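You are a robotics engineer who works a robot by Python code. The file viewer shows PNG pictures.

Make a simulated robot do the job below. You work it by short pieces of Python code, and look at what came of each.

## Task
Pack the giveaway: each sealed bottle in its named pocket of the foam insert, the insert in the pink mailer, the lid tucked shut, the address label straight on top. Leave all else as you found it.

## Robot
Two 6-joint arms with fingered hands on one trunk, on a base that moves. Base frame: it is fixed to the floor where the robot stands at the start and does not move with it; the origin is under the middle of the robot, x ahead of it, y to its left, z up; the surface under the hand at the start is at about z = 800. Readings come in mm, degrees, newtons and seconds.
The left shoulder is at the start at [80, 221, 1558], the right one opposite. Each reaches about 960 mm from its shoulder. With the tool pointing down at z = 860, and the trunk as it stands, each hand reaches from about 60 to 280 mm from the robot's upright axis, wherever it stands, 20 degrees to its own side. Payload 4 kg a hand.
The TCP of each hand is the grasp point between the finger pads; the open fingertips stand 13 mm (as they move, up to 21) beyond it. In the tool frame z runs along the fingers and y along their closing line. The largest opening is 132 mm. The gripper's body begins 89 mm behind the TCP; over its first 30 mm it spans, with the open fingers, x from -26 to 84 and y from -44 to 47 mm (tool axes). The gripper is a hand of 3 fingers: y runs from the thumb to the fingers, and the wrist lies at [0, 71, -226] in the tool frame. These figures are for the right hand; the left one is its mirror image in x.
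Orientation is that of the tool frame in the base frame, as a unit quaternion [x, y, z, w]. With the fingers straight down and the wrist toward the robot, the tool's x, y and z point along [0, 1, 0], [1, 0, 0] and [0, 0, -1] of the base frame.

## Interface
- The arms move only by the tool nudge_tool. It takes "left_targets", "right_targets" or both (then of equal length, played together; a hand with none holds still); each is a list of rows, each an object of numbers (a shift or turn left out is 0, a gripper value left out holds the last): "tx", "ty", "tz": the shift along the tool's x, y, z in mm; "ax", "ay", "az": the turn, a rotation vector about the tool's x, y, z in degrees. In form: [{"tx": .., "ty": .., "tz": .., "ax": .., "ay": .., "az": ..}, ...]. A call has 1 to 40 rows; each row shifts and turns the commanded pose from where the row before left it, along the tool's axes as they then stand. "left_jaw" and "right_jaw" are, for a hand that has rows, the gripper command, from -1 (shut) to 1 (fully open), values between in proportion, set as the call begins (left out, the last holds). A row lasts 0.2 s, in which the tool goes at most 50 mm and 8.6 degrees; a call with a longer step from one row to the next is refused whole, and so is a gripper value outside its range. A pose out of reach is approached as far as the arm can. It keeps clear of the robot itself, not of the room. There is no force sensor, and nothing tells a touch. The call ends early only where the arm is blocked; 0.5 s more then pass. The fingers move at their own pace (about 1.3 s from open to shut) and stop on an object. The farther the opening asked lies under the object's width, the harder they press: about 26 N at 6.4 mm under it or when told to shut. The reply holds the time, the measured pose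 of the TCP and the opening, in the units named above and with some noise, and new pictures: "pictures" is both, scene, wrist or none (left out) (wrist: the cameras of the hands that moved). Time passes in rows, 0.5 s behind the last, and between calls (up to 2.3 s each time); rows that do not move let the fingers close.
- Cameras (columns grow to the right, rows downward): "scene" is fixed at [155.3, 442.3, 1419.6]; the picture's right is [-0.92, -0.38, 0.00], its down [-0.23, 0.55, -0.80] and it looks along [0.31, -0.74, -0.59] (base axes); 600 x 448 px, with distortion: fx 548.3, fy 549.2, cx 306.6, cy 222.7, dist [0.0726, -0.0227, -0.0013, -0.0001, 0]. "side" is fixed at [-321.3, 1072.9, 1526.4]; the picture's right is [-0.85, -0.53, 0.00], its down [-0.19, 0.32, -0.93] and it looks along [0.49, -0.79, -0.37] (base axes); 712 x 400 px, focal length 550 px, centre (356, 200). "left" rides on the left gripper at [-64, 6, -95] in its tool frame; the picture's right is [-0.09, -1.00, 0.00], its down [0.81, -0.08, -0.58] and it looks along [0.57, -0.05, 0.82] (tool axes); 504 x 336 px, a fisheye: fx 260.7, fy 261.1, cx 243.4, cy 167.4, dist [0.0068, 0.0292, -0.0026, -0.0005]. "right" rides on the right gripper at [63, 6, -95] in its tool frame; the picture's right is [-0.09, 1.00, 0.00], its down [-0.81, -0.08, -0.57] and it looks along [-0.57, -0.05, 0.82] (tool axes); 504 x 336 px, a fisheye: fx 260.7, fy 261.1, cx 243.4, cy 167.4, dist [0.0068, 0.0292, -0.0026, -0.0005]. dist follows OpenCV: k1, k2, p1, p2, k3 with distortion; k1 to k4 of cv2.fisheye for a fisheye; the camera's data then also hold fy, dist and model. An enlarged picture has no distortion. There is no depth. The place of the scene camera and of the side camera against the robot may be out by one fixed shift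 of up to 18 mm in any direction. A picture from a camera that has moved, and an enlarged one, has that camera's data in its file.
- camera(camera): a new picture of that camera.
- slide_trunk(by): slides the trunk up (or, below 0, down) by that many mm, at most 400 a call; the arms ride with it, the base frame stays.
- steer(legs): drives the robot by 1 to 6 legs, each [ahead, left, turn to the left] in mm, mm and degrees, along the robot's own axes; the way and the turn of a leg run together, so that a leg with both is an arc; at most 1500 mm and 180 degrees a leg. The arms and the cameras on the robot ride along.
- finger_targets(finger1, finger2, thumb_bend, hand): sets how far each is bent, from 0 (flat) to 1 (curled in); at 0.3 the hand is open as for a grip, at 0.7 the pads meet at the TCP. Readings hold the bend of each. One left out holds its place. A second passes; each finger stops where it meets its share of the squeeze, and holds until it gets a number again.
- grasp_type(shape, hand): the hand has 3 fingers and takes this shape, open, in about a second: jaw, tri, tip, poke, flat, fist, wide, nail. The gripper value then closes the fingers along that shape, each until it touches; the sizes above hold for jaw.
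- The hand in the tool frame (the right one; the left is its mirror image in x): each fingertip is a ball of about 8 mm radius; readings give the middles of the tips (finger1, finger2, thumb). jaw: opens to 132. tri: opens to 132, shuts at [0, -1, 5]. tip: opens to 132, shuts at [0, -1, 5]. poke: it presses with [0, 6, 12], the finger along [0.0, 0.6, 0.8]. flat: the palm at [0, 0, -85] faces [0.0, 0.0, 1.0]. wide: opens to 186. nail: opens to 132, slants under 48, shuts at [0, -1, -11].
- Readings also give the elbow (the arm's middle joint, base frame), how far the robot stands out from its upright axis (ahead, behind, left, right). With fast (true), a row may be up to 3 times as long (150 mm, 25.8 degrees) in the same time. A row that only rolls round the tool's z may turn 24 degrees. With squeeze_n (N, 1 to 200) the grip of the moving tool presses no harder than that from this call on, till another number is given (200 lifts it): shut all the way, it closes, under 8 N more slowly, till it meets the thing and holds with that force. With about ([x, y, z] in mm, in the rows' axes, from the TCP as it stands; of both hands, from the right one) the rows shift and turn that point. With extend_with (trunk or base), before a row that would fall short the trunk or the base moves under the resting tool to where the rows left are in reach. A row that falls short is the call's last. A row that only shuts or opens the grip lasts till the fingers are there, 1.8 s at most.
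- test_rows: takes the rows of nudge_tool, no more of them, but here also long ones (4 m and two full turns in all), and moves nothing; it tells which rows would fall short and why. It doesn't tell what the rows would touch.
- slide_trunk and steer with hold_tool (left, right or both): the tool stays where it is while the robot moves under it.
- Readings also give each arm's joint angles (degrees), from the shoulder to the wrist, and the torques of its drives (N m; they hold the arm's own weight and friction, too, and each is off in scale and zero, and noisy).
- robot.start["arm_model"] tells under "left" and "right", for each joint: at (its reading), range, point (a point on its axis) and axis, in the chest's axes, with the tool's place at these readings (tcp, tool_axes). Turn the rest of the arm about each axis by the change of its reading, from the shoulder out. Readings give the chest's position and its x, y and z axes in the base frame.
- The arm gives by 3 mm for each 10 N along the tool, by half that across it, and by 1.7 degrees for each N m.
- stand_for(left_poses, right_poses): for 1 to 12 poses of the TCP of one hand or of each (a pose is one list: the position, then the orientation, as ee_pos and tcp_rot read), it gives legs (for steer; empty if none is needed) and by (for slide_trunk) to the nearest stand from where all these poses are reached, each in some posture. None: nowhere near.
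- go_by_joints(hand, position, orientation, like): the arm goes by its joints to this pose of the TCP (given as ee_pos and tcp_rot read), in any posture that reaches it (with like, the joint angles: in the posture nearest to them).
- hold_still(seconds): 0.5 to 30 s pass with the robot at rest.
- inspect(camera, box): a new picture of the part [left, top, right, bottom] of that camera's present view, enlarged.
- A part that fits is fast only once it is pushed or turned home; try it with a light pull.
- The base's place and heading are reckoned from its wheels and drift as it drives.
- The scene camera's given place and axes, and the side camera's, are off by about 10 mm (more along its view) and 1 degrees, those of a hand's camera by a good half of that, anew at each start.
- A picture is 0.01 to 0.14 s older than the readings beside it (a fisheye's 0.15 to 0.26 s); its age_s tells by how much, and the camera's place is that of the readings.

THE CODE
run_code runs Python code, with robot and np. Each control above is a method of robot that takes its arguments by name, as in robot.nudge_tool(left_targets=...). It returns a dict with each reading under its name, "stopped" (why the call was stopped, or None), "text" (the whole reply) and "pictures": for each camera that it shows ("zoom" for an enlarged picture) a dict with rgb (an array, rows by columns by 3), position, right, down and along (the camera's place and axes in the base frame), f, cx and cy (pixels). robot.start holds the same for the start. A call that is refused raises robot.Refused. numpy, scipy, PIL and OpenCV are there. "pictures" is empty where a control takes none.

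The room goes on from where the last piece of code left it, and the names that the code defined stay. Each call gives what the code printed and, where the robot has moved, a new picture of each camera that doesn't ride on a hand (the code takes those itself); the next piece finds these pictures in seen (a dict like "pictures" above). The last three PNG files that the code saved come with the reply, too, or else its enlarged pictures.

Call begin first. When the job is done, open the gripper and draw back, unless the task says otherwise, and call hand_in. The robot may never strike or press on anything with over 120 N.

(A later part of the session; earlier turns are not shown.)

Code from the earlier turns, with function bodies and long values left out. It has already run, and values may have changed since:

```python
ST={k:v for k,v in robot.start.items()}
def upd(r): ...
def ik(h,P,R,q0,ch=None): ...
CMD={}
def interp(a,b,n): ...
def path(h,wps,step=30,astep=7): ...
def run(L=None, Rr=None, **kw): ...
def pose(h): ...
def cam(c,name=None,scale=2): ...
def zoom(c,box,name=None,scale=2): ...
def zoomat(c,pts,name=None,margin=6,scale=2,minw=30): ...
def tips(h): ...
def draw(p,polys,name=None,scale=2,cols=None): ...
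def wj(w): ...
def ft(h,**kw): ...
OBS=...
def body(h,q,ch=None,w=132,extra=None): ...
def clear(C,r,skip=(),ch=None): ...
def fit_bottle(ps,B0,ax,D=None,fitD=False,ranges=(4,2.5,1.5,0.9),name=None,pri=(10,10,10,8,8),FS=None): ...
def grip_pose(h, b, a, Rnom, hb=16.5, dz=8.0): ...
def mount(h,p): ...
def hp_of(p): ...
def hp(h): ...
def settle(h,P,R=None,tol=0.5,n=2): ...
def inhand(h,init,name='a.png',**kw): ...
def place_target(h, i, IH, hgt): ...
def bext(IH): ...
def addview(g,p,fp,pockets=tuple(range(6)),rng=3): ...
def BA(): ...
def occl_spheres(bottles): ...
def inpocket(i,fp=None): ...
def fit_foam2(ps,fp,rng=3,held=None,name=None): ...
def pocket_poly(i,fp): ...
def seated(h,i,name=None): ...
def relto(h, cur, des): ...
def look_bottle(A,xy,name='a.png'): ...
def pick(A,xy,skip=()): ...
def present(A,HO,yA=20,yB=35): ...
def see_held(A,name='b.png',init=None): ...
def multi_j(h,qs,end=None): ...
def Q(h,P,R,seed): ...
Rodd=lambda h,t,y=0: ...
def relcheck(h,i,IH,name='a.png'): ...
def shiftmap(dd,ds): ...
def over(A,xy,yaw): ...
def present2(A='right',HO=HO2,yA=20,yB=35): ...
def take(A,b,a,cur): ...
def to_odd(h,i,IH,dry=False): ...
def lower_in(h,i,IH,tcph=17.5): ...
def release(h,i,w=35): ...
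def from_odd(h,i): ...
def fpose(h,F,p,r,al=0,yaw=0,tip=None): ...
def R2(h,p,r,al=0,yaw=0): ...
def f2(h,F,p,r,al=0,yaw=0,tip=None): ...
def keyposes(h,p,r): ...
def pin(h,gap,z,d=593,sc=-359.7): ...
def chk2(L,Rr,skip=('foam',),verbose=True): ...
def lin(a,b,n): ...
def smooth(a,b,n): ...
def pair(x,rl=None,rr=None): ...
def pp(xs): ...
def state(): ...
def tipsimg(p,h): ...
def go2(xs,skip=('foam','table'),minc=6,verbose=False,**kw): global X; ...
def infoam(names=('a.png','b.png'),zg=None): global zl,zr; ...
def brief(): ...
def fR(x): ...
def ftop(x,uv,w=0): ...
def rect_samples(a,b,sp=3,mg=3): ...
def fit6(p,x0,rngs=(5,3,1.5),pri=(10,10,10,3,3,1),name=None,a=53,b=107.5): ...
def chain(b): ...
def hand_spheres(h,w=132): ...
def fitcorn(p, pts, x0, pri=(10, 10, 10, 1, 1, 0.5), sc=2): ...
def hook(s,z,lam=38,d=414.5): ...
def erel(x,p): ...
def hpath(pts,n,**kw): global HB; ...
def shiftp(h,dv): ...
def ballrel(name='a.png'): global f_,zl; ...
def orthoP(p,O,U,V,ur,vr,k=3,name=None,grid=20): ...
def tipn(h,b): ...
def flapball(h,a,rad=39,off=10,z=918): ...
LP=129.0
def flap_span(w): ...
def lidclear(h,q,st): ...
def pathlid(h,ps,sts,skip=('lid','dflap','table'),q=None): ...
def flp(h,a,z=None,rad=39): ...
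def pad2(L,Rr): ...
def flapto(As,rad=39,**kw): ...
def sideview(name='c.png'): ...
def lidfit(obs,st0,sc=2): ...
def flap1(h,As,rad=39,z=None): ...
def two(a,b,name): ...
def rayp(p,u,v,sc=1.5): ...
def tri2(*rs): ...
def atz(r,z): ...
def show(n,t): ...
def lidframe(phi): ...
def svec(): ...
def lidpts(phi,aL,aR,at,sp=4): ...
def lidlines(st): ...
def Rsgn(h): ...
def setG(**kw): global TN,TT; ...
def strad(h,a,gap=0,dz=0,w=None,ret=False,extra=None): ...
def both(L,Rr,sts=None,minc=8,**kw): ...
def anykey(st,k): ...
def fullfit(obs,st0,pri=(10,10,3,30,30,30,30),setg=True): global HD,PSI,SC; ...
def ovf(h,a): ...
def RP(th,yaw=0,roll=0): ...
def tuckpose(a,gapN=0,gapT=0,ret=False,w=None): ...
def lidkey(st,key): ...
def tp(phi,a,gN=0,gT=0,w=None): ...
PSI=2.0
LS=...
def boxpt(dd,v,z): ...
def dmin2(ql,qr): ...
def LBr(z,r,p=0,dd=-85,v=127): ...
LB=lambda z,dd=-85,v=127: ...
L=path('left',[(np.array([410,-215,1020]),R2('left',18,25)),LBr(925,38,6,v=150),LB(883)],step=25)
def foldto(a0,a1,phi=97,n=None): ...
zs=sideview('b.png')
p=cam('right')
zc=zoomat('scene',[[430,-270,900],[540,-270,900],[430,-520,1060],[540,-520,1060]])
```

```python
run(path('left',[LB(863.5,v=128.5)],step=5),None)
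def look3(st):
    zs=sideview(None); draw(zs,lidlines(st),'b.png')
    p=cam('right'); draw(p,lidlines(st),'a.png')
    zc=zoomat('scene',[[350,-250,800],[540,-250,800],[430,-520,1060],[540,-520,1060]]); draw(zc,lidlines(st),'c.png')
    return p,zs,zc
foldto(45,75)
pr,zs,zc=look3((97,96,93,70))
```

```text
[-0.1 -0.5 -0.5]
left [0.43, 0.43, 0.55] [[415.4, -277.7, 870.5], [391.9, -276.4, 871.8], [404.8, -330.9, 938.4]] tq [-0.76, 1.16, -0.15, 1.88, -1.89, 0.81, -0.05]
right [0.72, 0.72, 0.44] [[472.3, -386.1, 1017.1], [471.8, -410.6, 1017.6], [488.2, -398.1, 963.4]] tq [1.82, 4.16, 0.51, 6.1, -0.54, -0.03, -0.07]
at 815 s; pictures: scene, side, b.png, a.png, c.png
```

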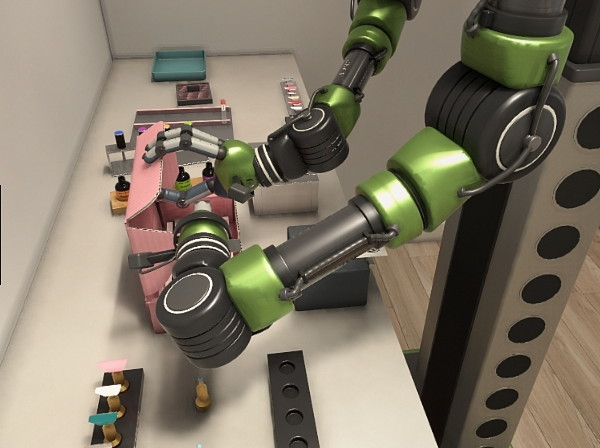

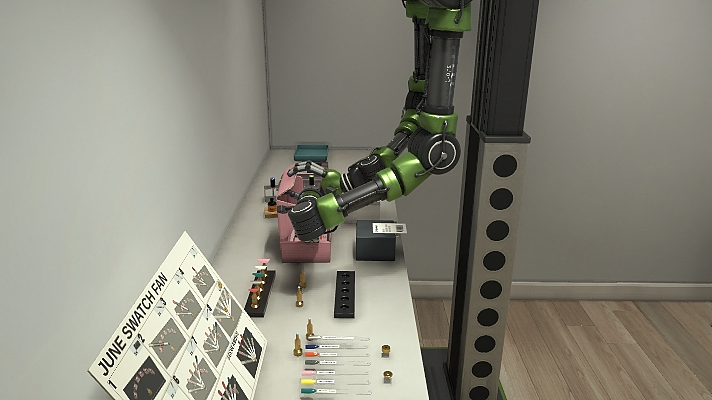

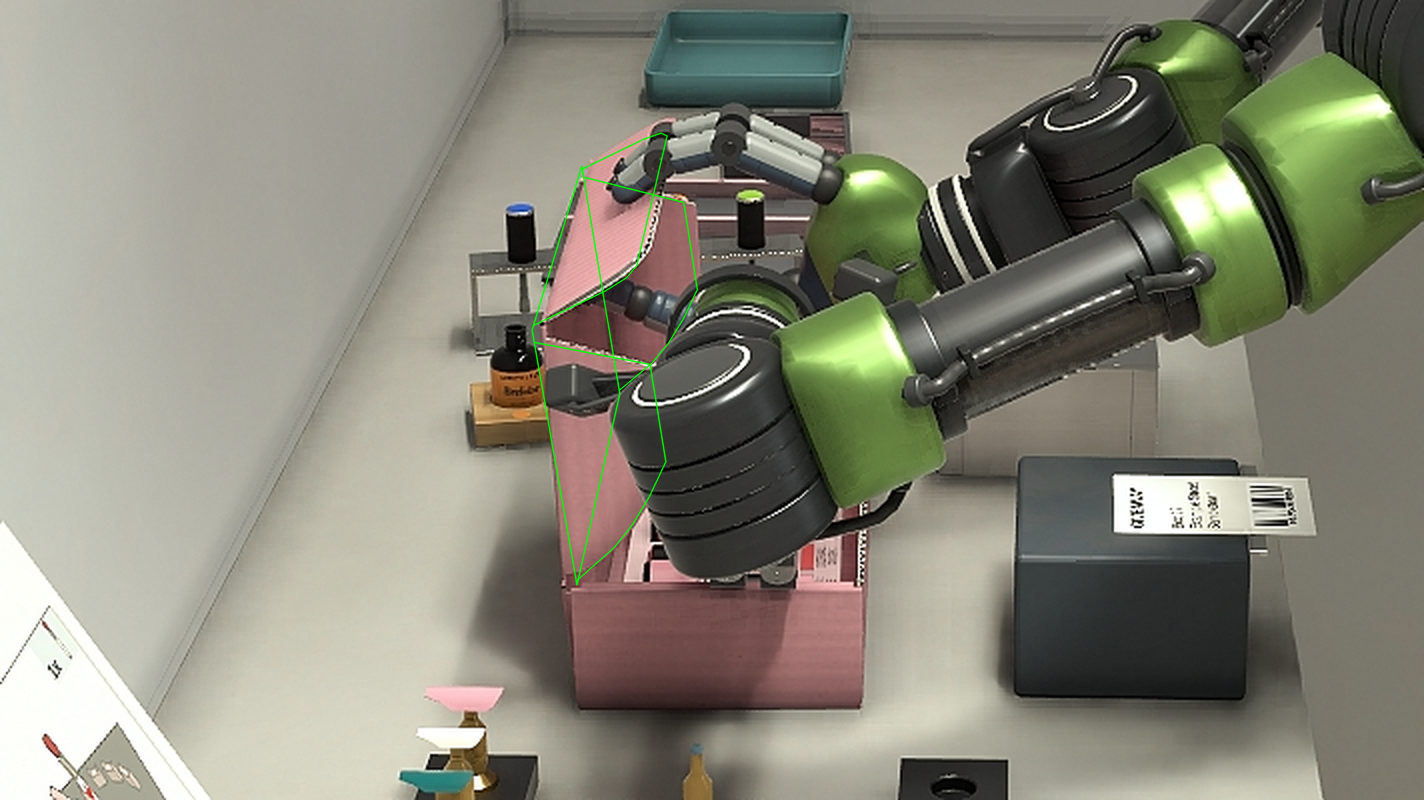

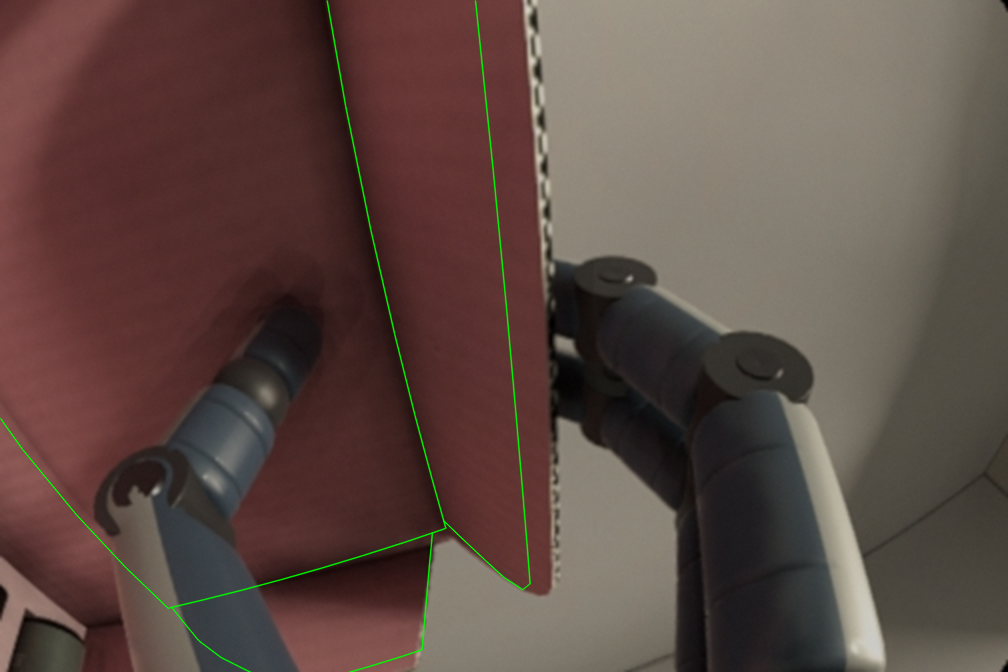

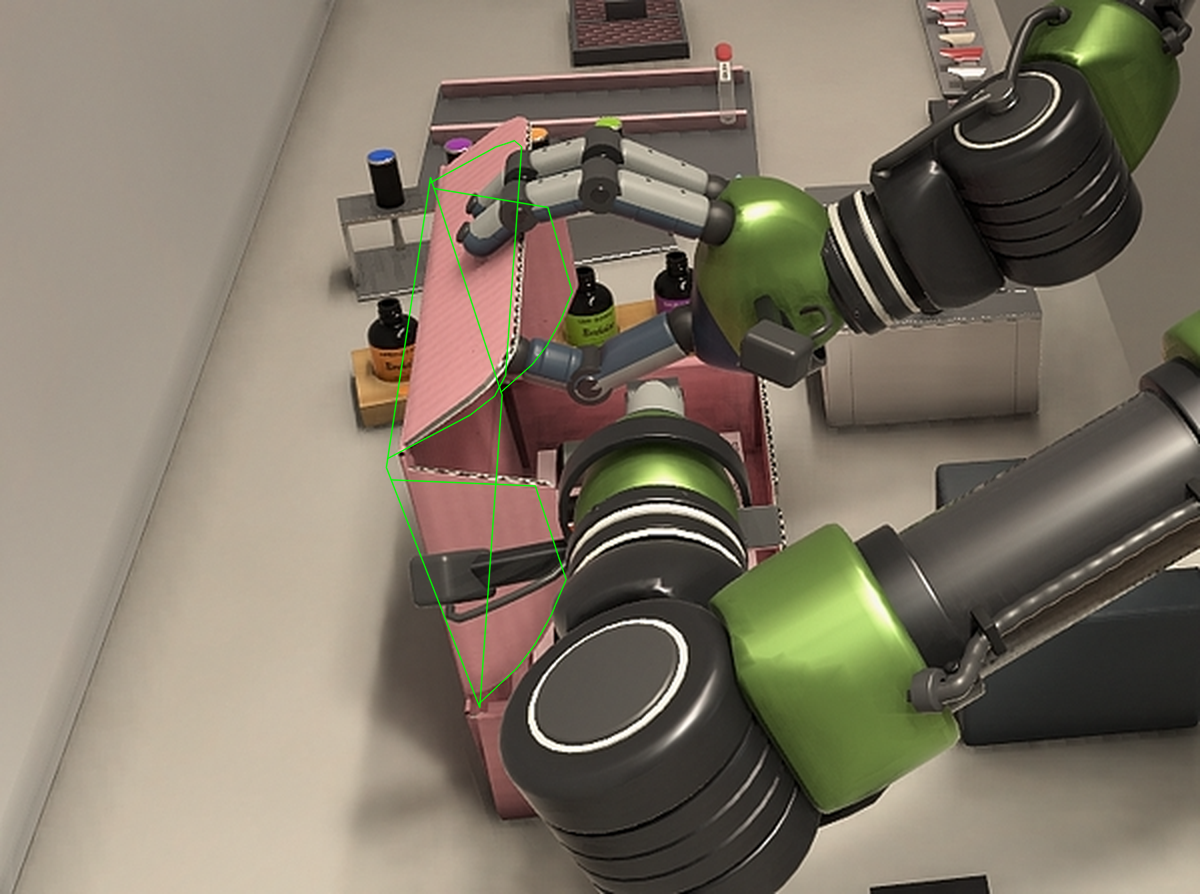

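```python
def flapang(phi):
    O,e,n=lidframe(phi); t=tips('right'); v=t[:2].mean(0)-O-e*LP; x,y=v@e,-(v@n); r=np.hypot(x,y)
    T=t[2]-O
    return round(np.degrees(np.arctan2(y,x)+np.arcsin(9.5/r)),1),round(np.sqrt(r*r-90),1),'thumb l,n',round(T@e,1),round(T@n,1)
foldto(75,97,phi=96)
print(flapang(94),flapang(92))
pr,zs,zc=look3((93,96,93,flapang(93)[0]))
```

```text
[-1.9 -1.2  2. ]
left [0.41, 0.42, 0.55] [[415.4, -274.4, 871.4], [390.9, -275.0, 871.0], [404.3, -332.5, 938.4]] tq [0.19, 2.33, -0.05, 2.62, -2.05, 0.85, -0.02]
right [0.73, 0.73, 0.43] [[459.9, -387.7, 1004.8], [460.9, -410.8, 1004.1], [479.4, -398.9, 948.4]] tq [1.4, 3.01, 0.32, 3.92, 0.3, 0.06, 0.0]
(np.float64(85.2), np.float64(41.4), 'thumb l,n', np.float64(87.4), np.float64(-17.5)) (np.float64(82.5), np.float64(37.0), 'thumb l,n', np.float64(87.9), np.float64(-14.4))
at 817 s; pictures: scene, side, b.png, a.png, c.png
```

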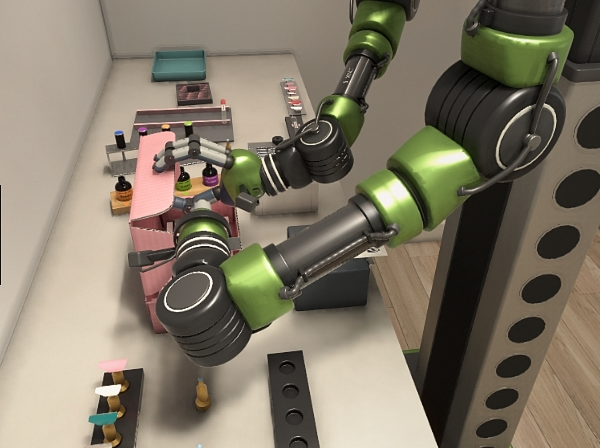

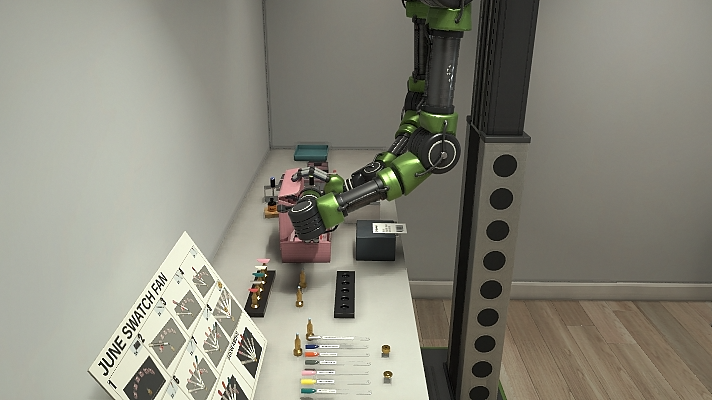

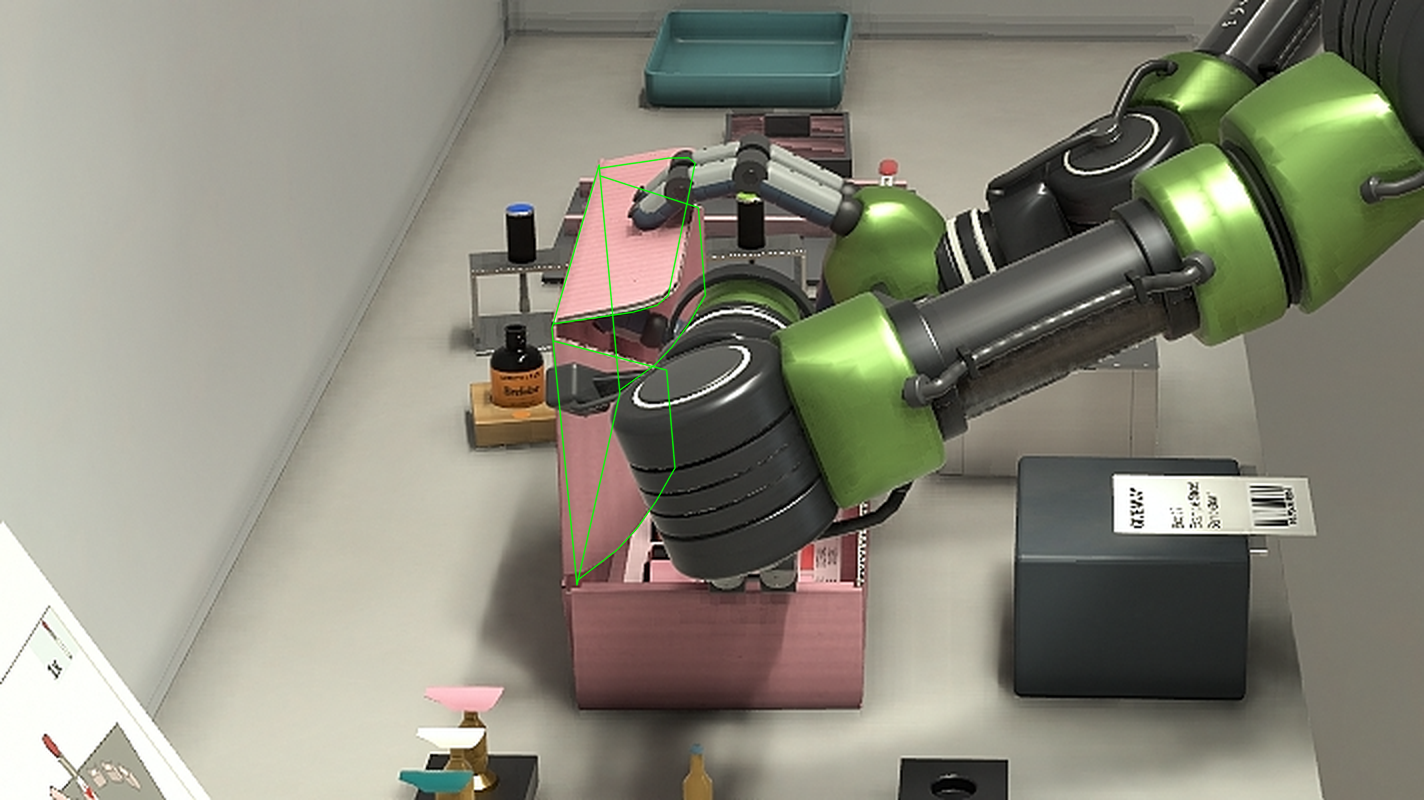

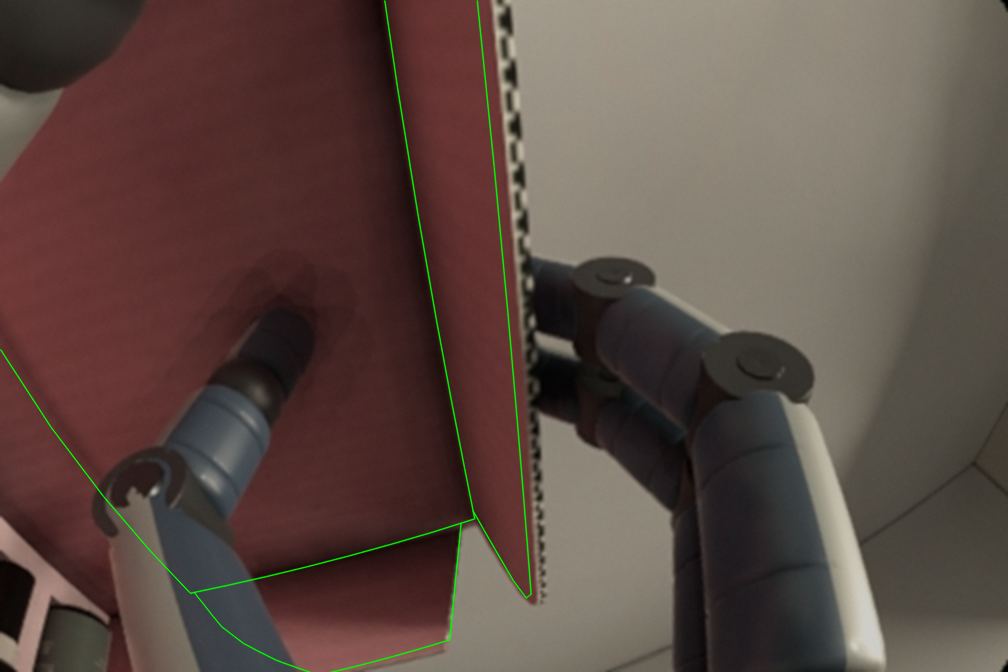

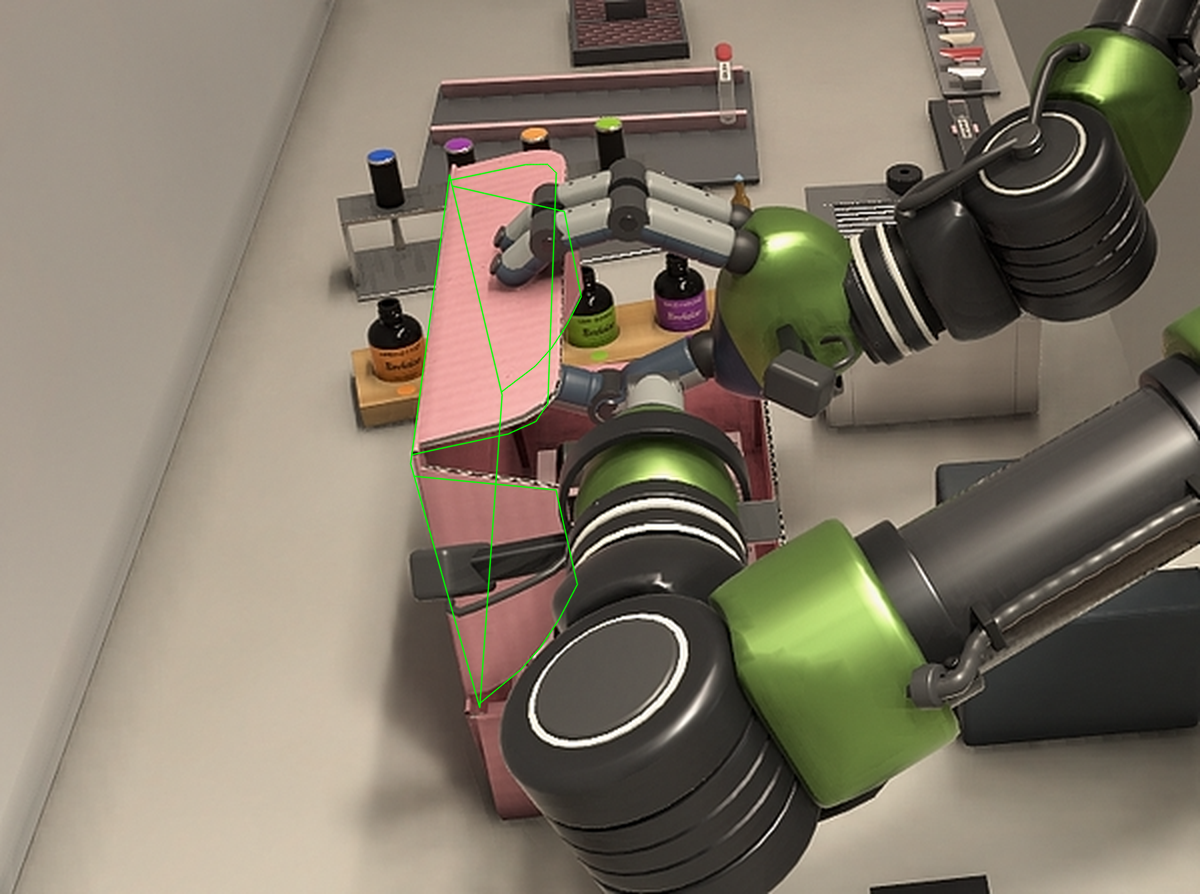

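```python
print(dmin2(np.array(ST['left_joint angles'],float),np.array(ST['right_joint angles'],float)))
P,R=CMD['right']
both(None,path('right',[(P+np.array([0.5,0,-13]),R)],step=4),skip=('box','foam'))
state();print(flapang(94),flapang(92))
pr,zs,zc=look3((93,96,93,flapang(93)[0]))
```

```text
30.635931972654497
left [0.41, 0.42, 0.55] [[415.2, -273.8, 870.8], [390.9, -275.0, 871.1], [404.3, -332.5, 938.5]] tq [0.28, 2.67, -0.18, 2.77, -2.22, 0.9, -0.07]
right [0.73, 0.73, 0.43] [[460.8, -387.6, 992.3], [461.9, -410.7, 991.7], [480.4, -398.8, 936.0]] tq [0.93, 3.3, 0.37, 4.38, 0.22, 0.27, -0.07]
(np.float64(103.3), np.float64(37.4), 'thumb l,n', np.float64(75.1), np.float64(-15.7)) (np.float64(103.0), np.float64(32.7), 'thumb l,n', np.float64(75.6), np.float64(-13.0))
at 819 s; pictures: scene, side, b.png, a.png, c.png
```

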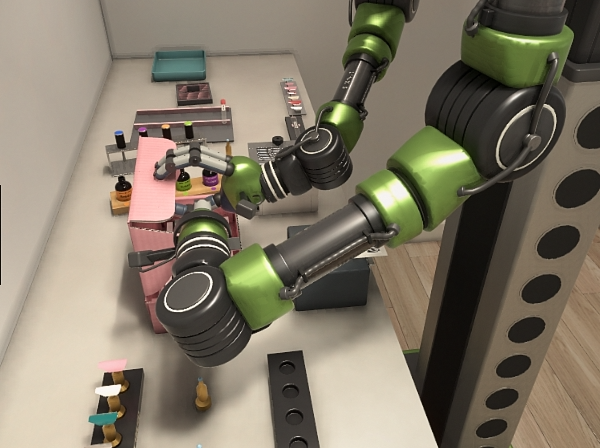

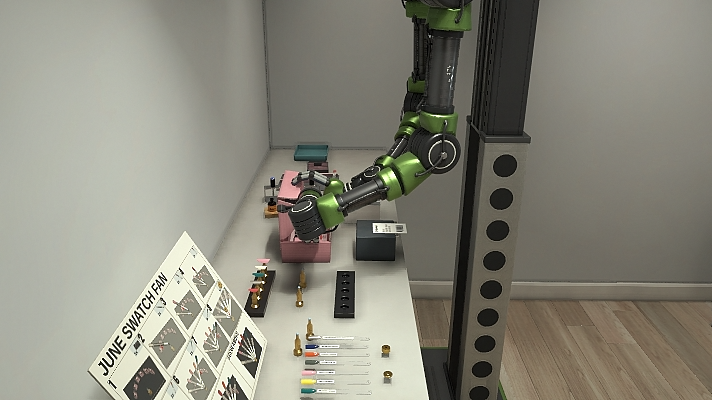

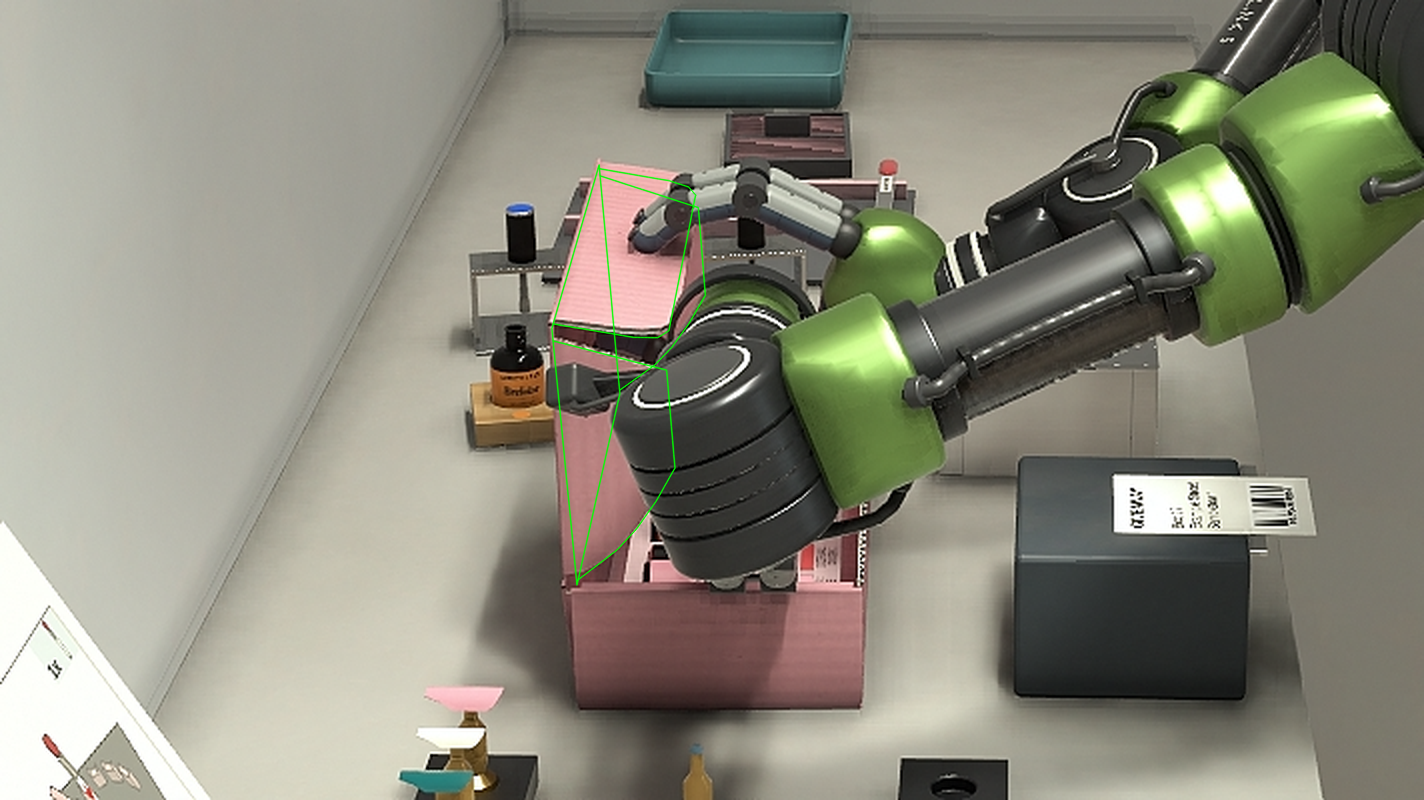

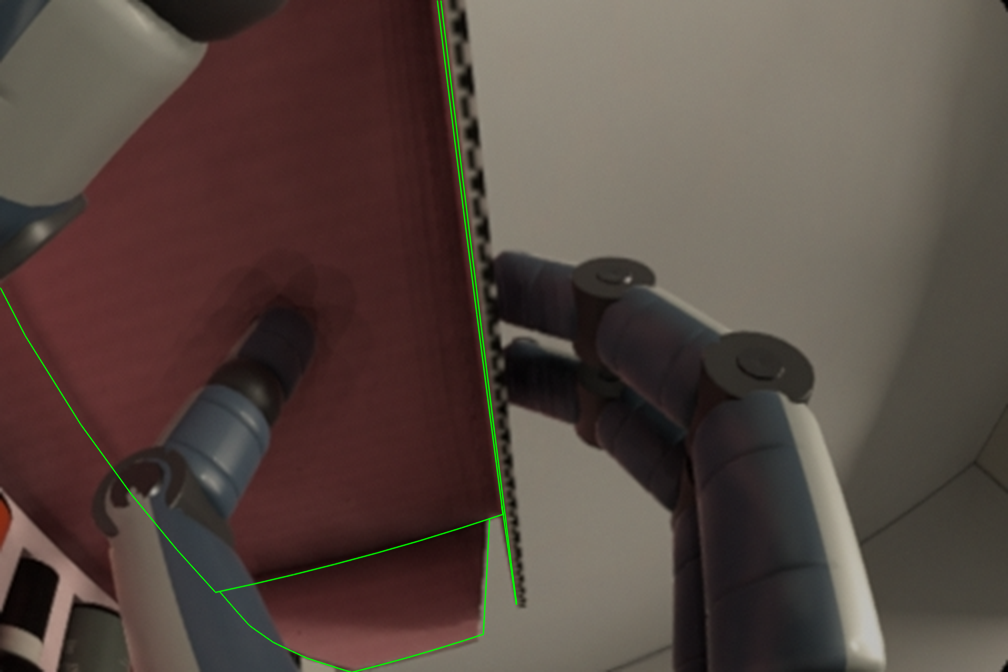

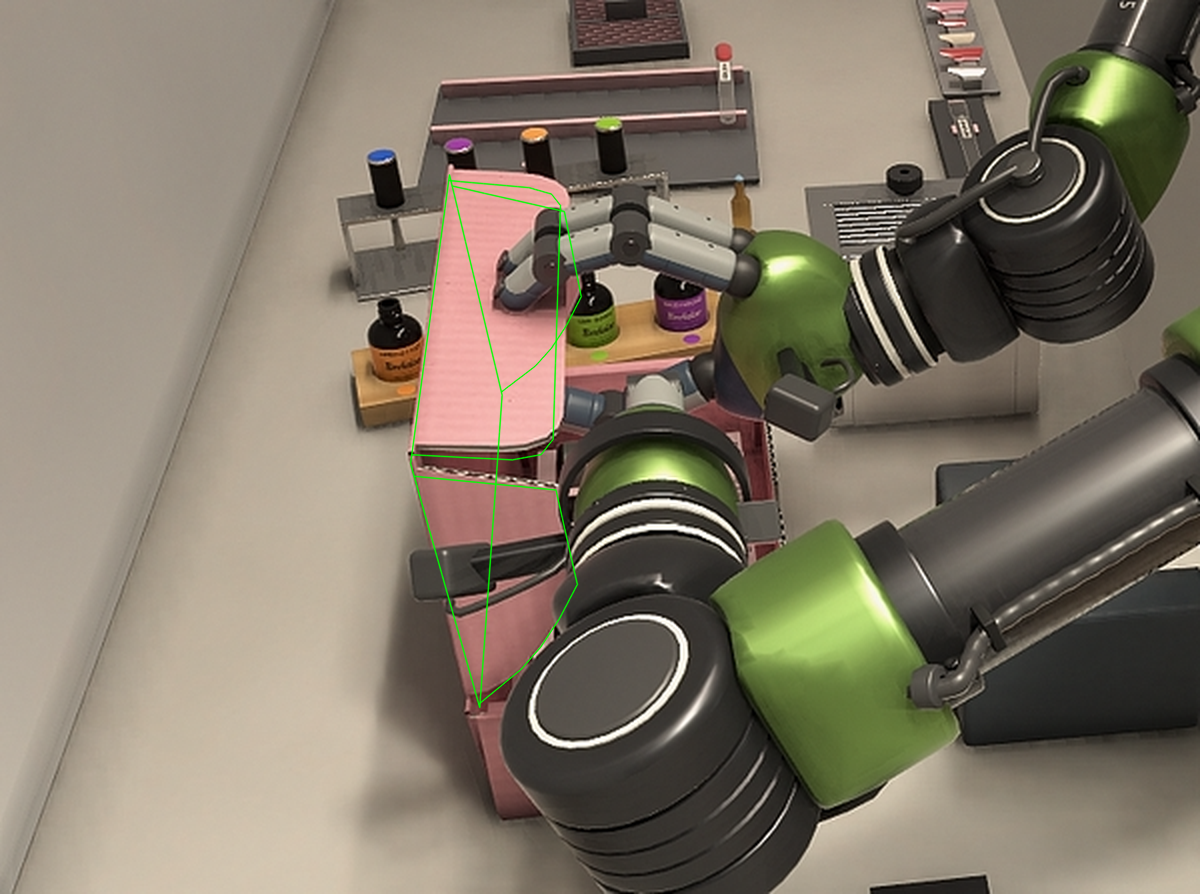

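```python
wps=[tp(96,a,0,3,w=42) for a in (97,85,75,65)]+[tp(96,55,3,6,w=42)]
both(None,path('right',wps,step=6,astep=5),skip=('box','foam'))
state();print(flapang(96),flapang(94))
pr,zs,zc=look3((96,96,93,68))
```

```text
left [0.41, 0.42, 0.55] [[415.2, -273.7, 870.7], [390.9, -274.9, 871.1], [404.6, -332.3, 938.5]] tq [0.14, 3.41, -0.07, 2.45, -2.21, 1.02, -0.22]
right [0.75, 0.77, 0.43] [[480.4, -386.8, 1024.3], [479.1, -411.0, 1020.0], [487.9, -398.6, 972.0]] tq [0.54, 4.52, 0.74, 8.21, -0.84, 0.47, -0.13]
(np.float64(55.1), np.float64(40.7), 'thumb l,n', np.float64(111.0), np.float64(-14.6)) (np.float64(49.0), np.float64(37.8), 'thumb l,n', np.float64(111.5), np.float64(-10.7))
at 823 s; pictures: scene, side, b.png, a.png, c.png
```

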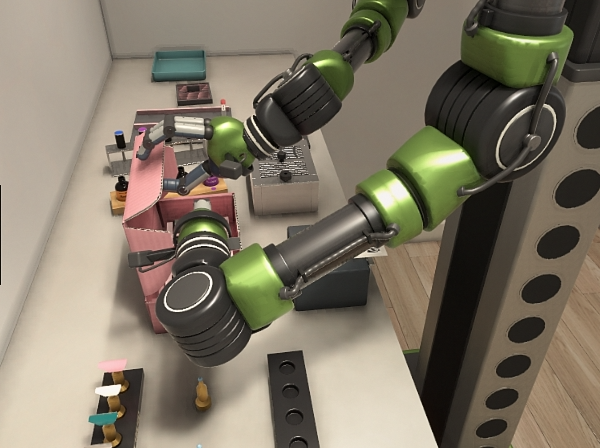

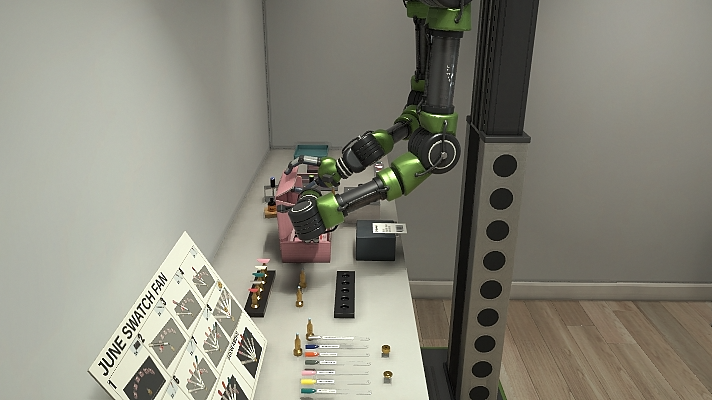

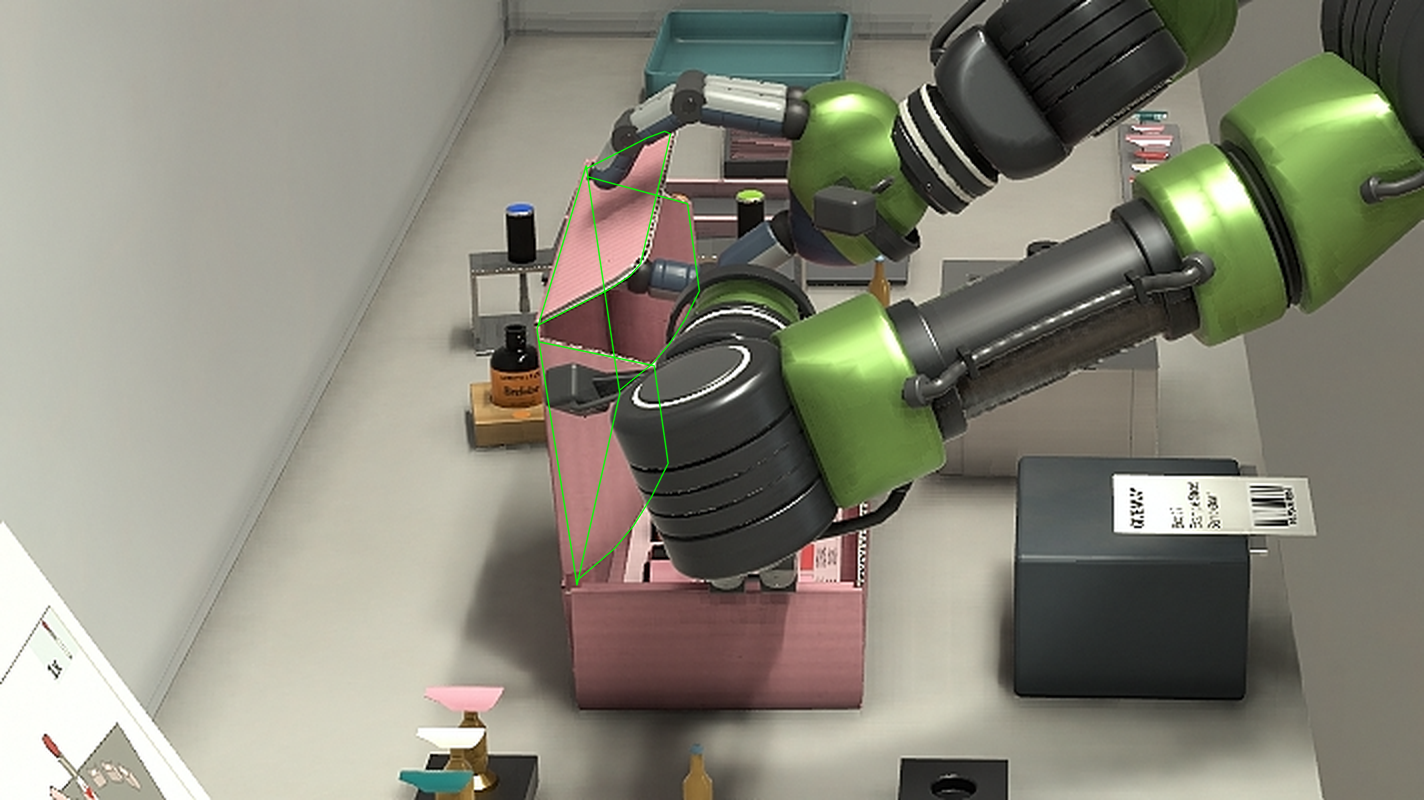

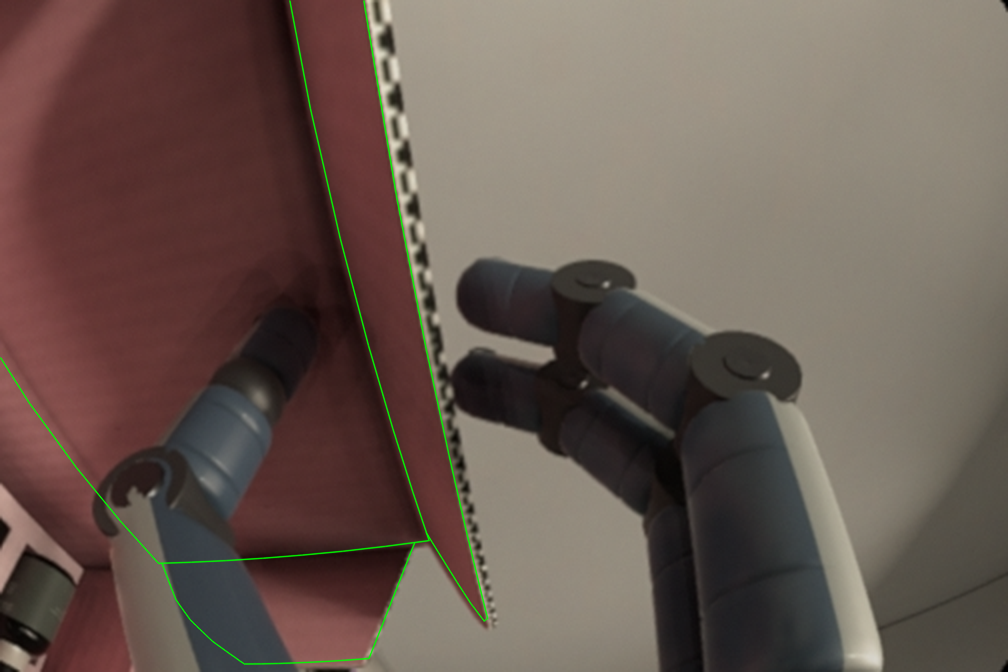

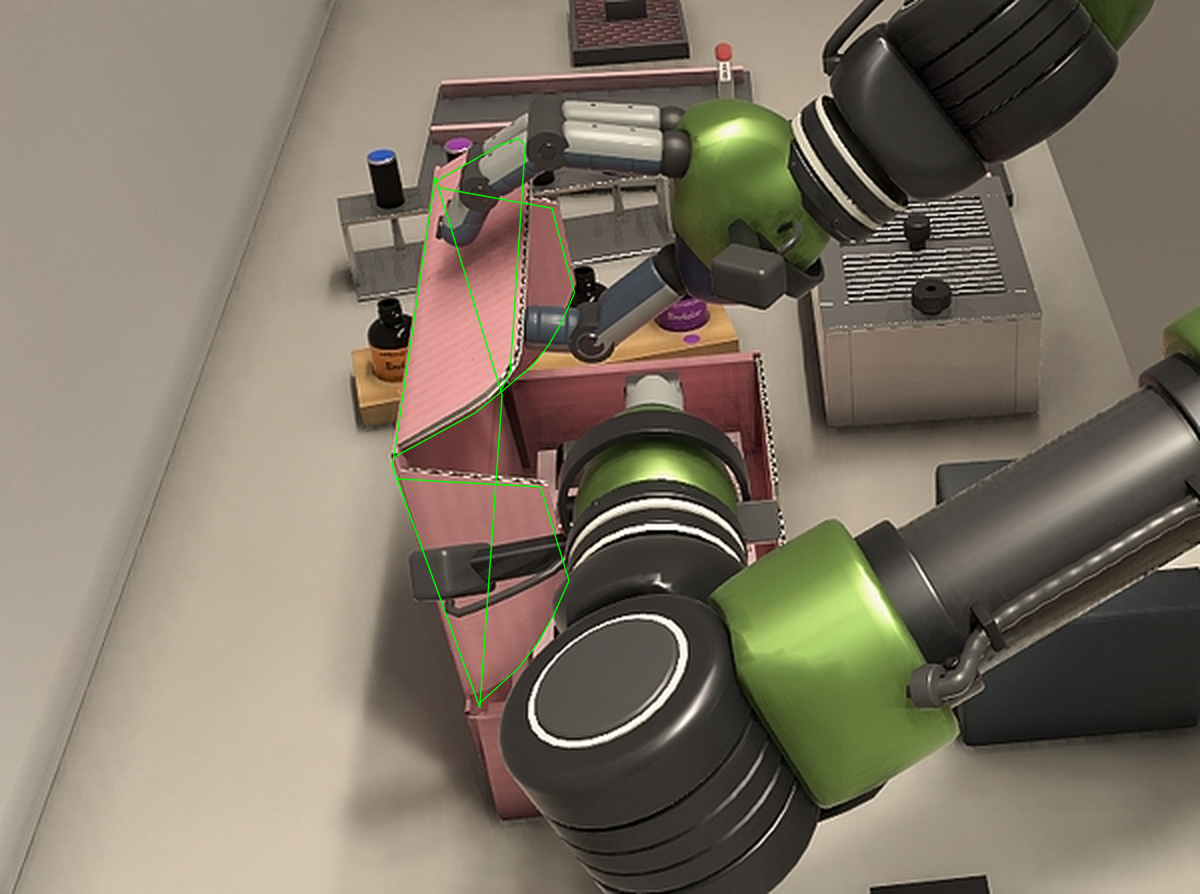

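```python
LS=(96,96,93,66)
run(path('left',[LB(872,v=128),LB(890,v=130)],step=5),None)
PARKL=(np.array([440,-190,1130.]),R2('left',30,22))
L=path('left',[LBr(930,38,6,v=160),(np.array([410,-205,1020]),R2('left',18,25)),PARKL],step=25)
both(L,None,sts=LS,skip=('box','foam'))
ft('left',finger1=0.3,finger2=0.3,thumb_bend=0.22)
zz=zoom('left',[205,40,415,220]); draw(zz,lidlines(LS)+[[anykey(LS,k) for k in ('BL','FL','FR','BR')]],'a.png')
```

```text
left ik 0.0 q [  28.  -11.    0.  129.   74. -112.   79.] {'fL': (35, 0), 'box': (42, 0), 'tuck': (46, 3), 'panel': (73, 0), 'printer': (86, 0), 'nails': (102, 0)}
{'finger1': 0.3, 'finger2': 0.3, 'thumb_bend': 0.22} [0.3, 0.3, 0.27] [[-12.1, 74.3, 4.8], [11.2, 74.2, 5.3], [0.1, -82.3, -0.3]]
at 829 s; pictures: scene, side, a.png
```

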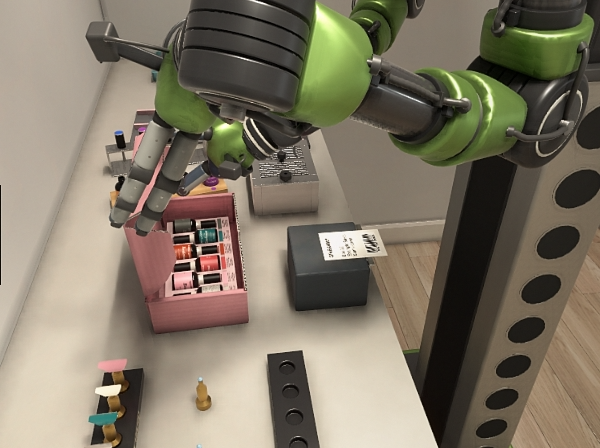

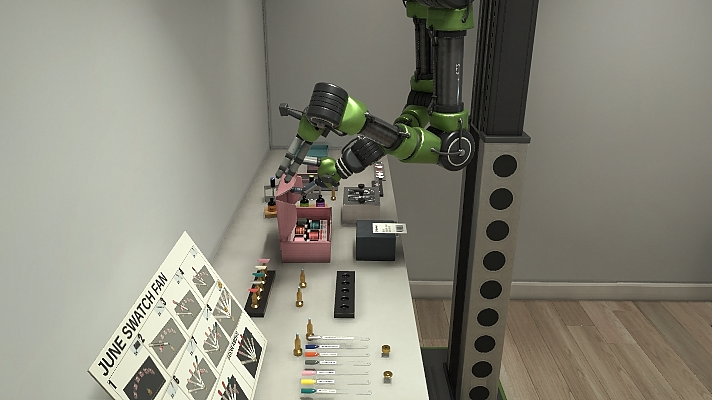

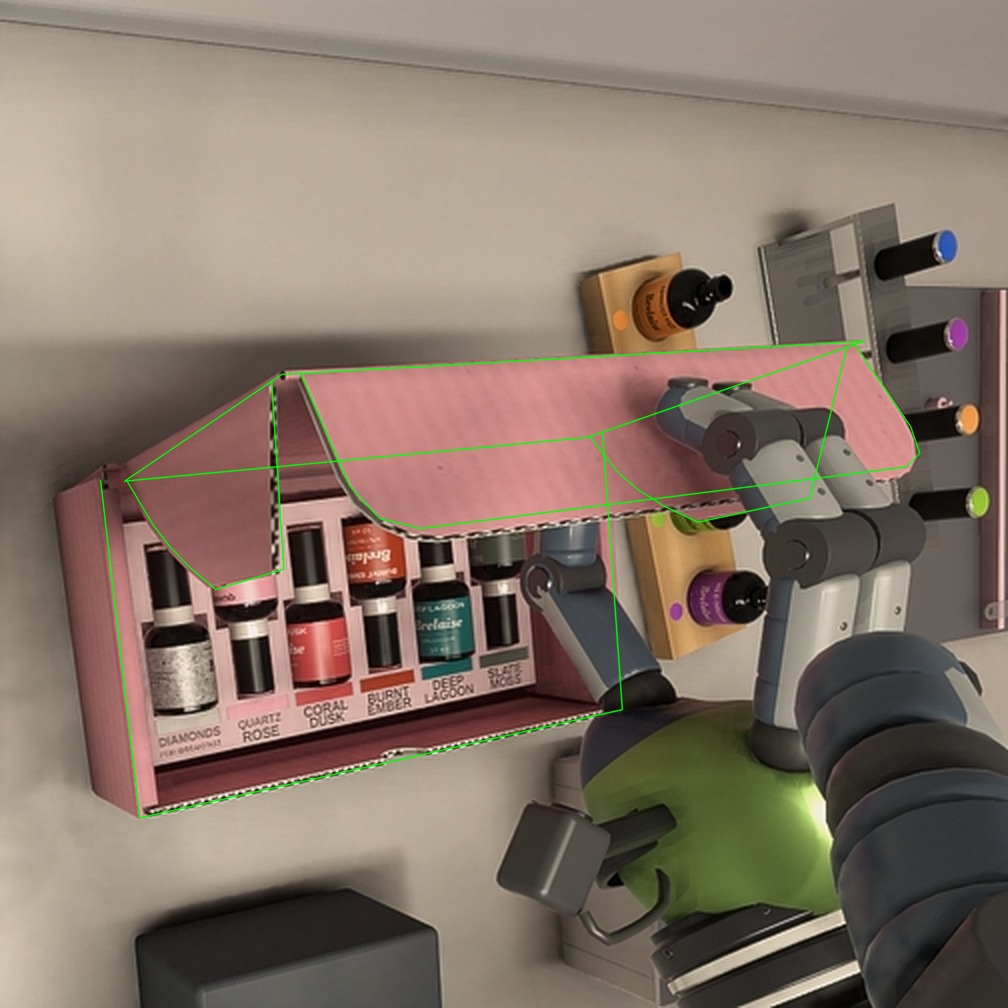

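```python
TK=54.0; LS=(96,96,93,67)
VB={'f':0.68,'t':0.5}
VN=np.r_[0,chain(0.68)[2]]; VT=np.r_[0,-chain(0.5)[2][0],chain(0.5)[2][1]-1]; print(VN,VT)
def lp(phi,l,pitch,gap=0,v=0):
    O,e,n=lidframe(phi); R=RP(pitch,PSI); return O+svec()*v+e*l+n*(9.5+gap)-R@VN,R
def vp(phi,a,w,ret=False,v=0,gap=0):
    ar=np.radians(a); tl=LP+w*np.cos(ar)+9.5*np.sin(ar); tn=-w*np.sin(ar)+9.5*np.cos(ar)
    D=VN-VT; S=np.linalg.norm(D); dn=9.5+gap-tn; dl=np.sqrt(S*S-dn*dn); l=tl-dl
    pitch=np.degrees(np.arctan2(dn,dl)+np.arctan2(D[2],D[1]))-phi
    if ret: return round(l,1),round(pitch,1)
    return lp(phi,l,pitch,gap,v)
for x in ((34,67,34),(30,85,34),(28,104,34),(24,104,32),(20,104,29)): print(x,vp(*x,ret=True))
print({k:OBS[k] for k in OBS if k in('printer','dust','collector')},list(OBS))
q=np.array(ST['right_joint angles'],float); qrs=[]
seq=[(lp(96,116,30,10),(96,96,93,67),0.3),(lp(80,116,26),(80,96,93,67),0.3),(lp(60,116,20),(60,96,93,67),0.3),(lp(45,114,14),(45,96,93,67),0.3),(vp(34,67,34),(34,96,93,67),0.5),(vp(30,85,34),(30,96,93,85),0.5),(vp(28,104,34),(28,96,93,104),0.5),(vp(20,104,29),(20,96,93,104),0.5),(lp(19,102,26),(19,96,93,100),0.4),(lp(0,110,10),(0,96,93,90),0.4)]
prev=CMD['right']
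for (P,R),st,tb in seq:
    BEND={'left':None,'right':(0.68,0.68,tb)}
    for PP,RR in interp(prev,(P,R),6): q,e=ik('right',PP,RR,q)
    prev=(P,R); qrs.append((q,tb)); c=lidclear('right',q,st); c.update(clear(*body('right',q),skip=('lid','dflap','table','foam','box')))
    print(st,round(e,1),np.round(q),{k:round(v) for k,v in sorted(c.items(),key=lambda kv:kv[1])[:4]})
for r in (30,40,50):
  for pch in (0,10,20):
    P,R=f2('left',boxpt(1.4+8+12,40,838),pch,r,0,PSI,tip=(0,57.5,5))
    ql=np.array(ST['left_joint angles'],float)
    for PP,RR in interp(CMD['left'],(P,R),8): ql,e=ik('left',PP,RR,ql)
    dm=[]
    for qq,tb in qrs[3:]:
        BEND={'left':(0.4,0.4,0.55),'right':(0.68,0.68,tb)}; dm.append(round(dmin2(ql,qq)))
    c=lidclear('left',ql,(45,96,93,67)); c.update(clear(*body('left',ql),skip=('lid','dflap','table','box','foam')))
    print(r,pch,round(e,1),np.round(ql),{k:round(v) for k,v in sorted(c.items(),key=lambda kv:kv[1])[:3]},dm)
BEND={'left':None,'right':None}
```

```text
[ 0.   11.75  5.  ] [  0.   -41.46   4.  ]
(34, 67, 34) (np.float64(112.9), np.float64(11.2))
(30, 85, 34) (np.float64(109.4), np.float64(24.1))
(28, 104, 34) (np.float64(101.2), np.float64(30.4))
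(24, 104, 32) (np.float64(98.9), np.float64(30.7))
(20, 104, 29) (np.float64(96.0), np.float64(29.7))
{'printer': ((np.float64(150.0383282500825), np.float64(305.0383282500825)), (np.float64(-408.67528530347334), np.float64(-288.67528530347334)), (798.0, 885)), 'dust': ((np.float64(185.0383282500825), np.float64(330.0383282500825)), (np.float64(-723.6752853034734), np.float64(-538.6752853034734)), (798.0, 885))} ['table', 'wall', 'endwall', 'lid', 'box', 'printer', 'dust', 'openb', 'brushes', 'nails', 'poster', 'gold', 'rack', 'tray', 'cards', 'plate', 'dflap', 'nailbase', 'openb2', 'wood']
(96, 96, 93, 67) 0.0 [ -31.    7.    0.   96.    5. -111.   31.] {'panel': 10, 'tuck': 10, 'fL': 90, 'fR': 96}
(80, 96, 93, 67) 3.4 [ -33.    3.    0.  101.    8. -115.   34.] {'panel': 0, 'tuck': 7, 'fL': 95, 'fR': 95}
(60, 96, 93, 67) 18.8 [ -35.   -0.    0.  102.   12. -115.   37.] {'panel': -6, 'tuck': 6, 'printer': 58, 'fL': 92}
(45, 96, 93, 67) 27.8 [ -35.   -1.    0.   99.   16. -115.   39.] {'panel': -6, 'tuck': 7, 'printer': 26, 'fL': 89}
(34, 96, 93, 67) 25.9 [ -35.   -1.    0.   97.   17. -115.   39.] {'tuck': -8, 'panel': -6, 'printer': 32, 'fL': 89}
(30, 96, 93, 85) 0.0 [ -39.   -6.    0.  102.   10. -109.   40.] {'tuck': -1, 'panel': 0, 'printer': 31, 'fR': 95}
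(28, 96, 93, 104) 0.0 [ -41.   -9.    0.  103.    6. -101.   41.] {'tuck': -1, 'panel': 0, 'printer': 28, 'fR': 95}
(20, 96, 93, 104) 0.0 [ -41.   -8.    0.  100.    7. -100.   41.] {'tuck': -1, 'panel': 0, 'printer': 18, 'fR': 95}
(19, 96, 93, 100) 0.0 [ -40.   -7.    0.  100.    9. -103.   40.] {'panel': 0, 'printer': 9, 'tuck': 18, 'fR': 95}
(0, 96, 93, 90) 0.0 [ -36.   -1.    0.   88.   18. -112.   37.] {'printer': -10, 'panel': 0, 'tuck': 11, 'fR': 95}
30 0 0.0 [ -8.  10.   0.  62.  73. -76.  76.] {'panel': -2, 'fL': 43, 'tuck': 67} [34, 44, 53, 53, 56, 59, 74]
30 10 0.0 [ -8.   4.   0.  69.  74. -72.  67.] {'panel': -6, 'fL': 40, 'tuck': 43} [17, 25, 34, 34, 36, 39, 53]
30 20 0.0 [ -9.  -0.   0.  72.  76. -68.  57.] {'panel': -9, 'tuck': 20, 'fL': 33} [-2, 6, 16, 16, 19, 22, 33]
40 0 0.0 [ -3.  12.   0.  55.  82. -82.  68.] {'panel': -2, 'fL': 35, 'tuck': 66} [49, 58, 66, 67, 69, 71, 84]
40 10 0.0 [ -4.   6.   0.  62.  83. -80.  59.] {'panel': -5, 'fL': 33, 'tuck': 43} [29, 39, 48, 48, 51, 54, 66]
40 20 0.0 [ -4.   2.   0.  65.  84. -78.  49.] {'panel': -10, 'tuck': 21, 'fL': 26} [14, 20, 29, 29, 32, 34, 47]
50 0 0.0 [  0.  15.   0.  44.  90. -89.  59.] {'panel': -2, 'fL': 27, 'nails': 58} [61, 69, 80, 79, 80, 83, 87]
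50 10 0.0 [  0.  11.   0.  50.  90. -89.  51.] {'panel': -6, 'fL': 24, 'tuck': 43} [41, 49, 60, 59, 60, 63, 71]
50 20 0.0 [  0.   7.   0.  54.  90. -89.  41.] {'panel': -10, 'fL': 13, 'tuck': 25} [23, 31, 40, 38, 40, 43, 53]
at 829 s; pictures: none, as the robot has not moved
```

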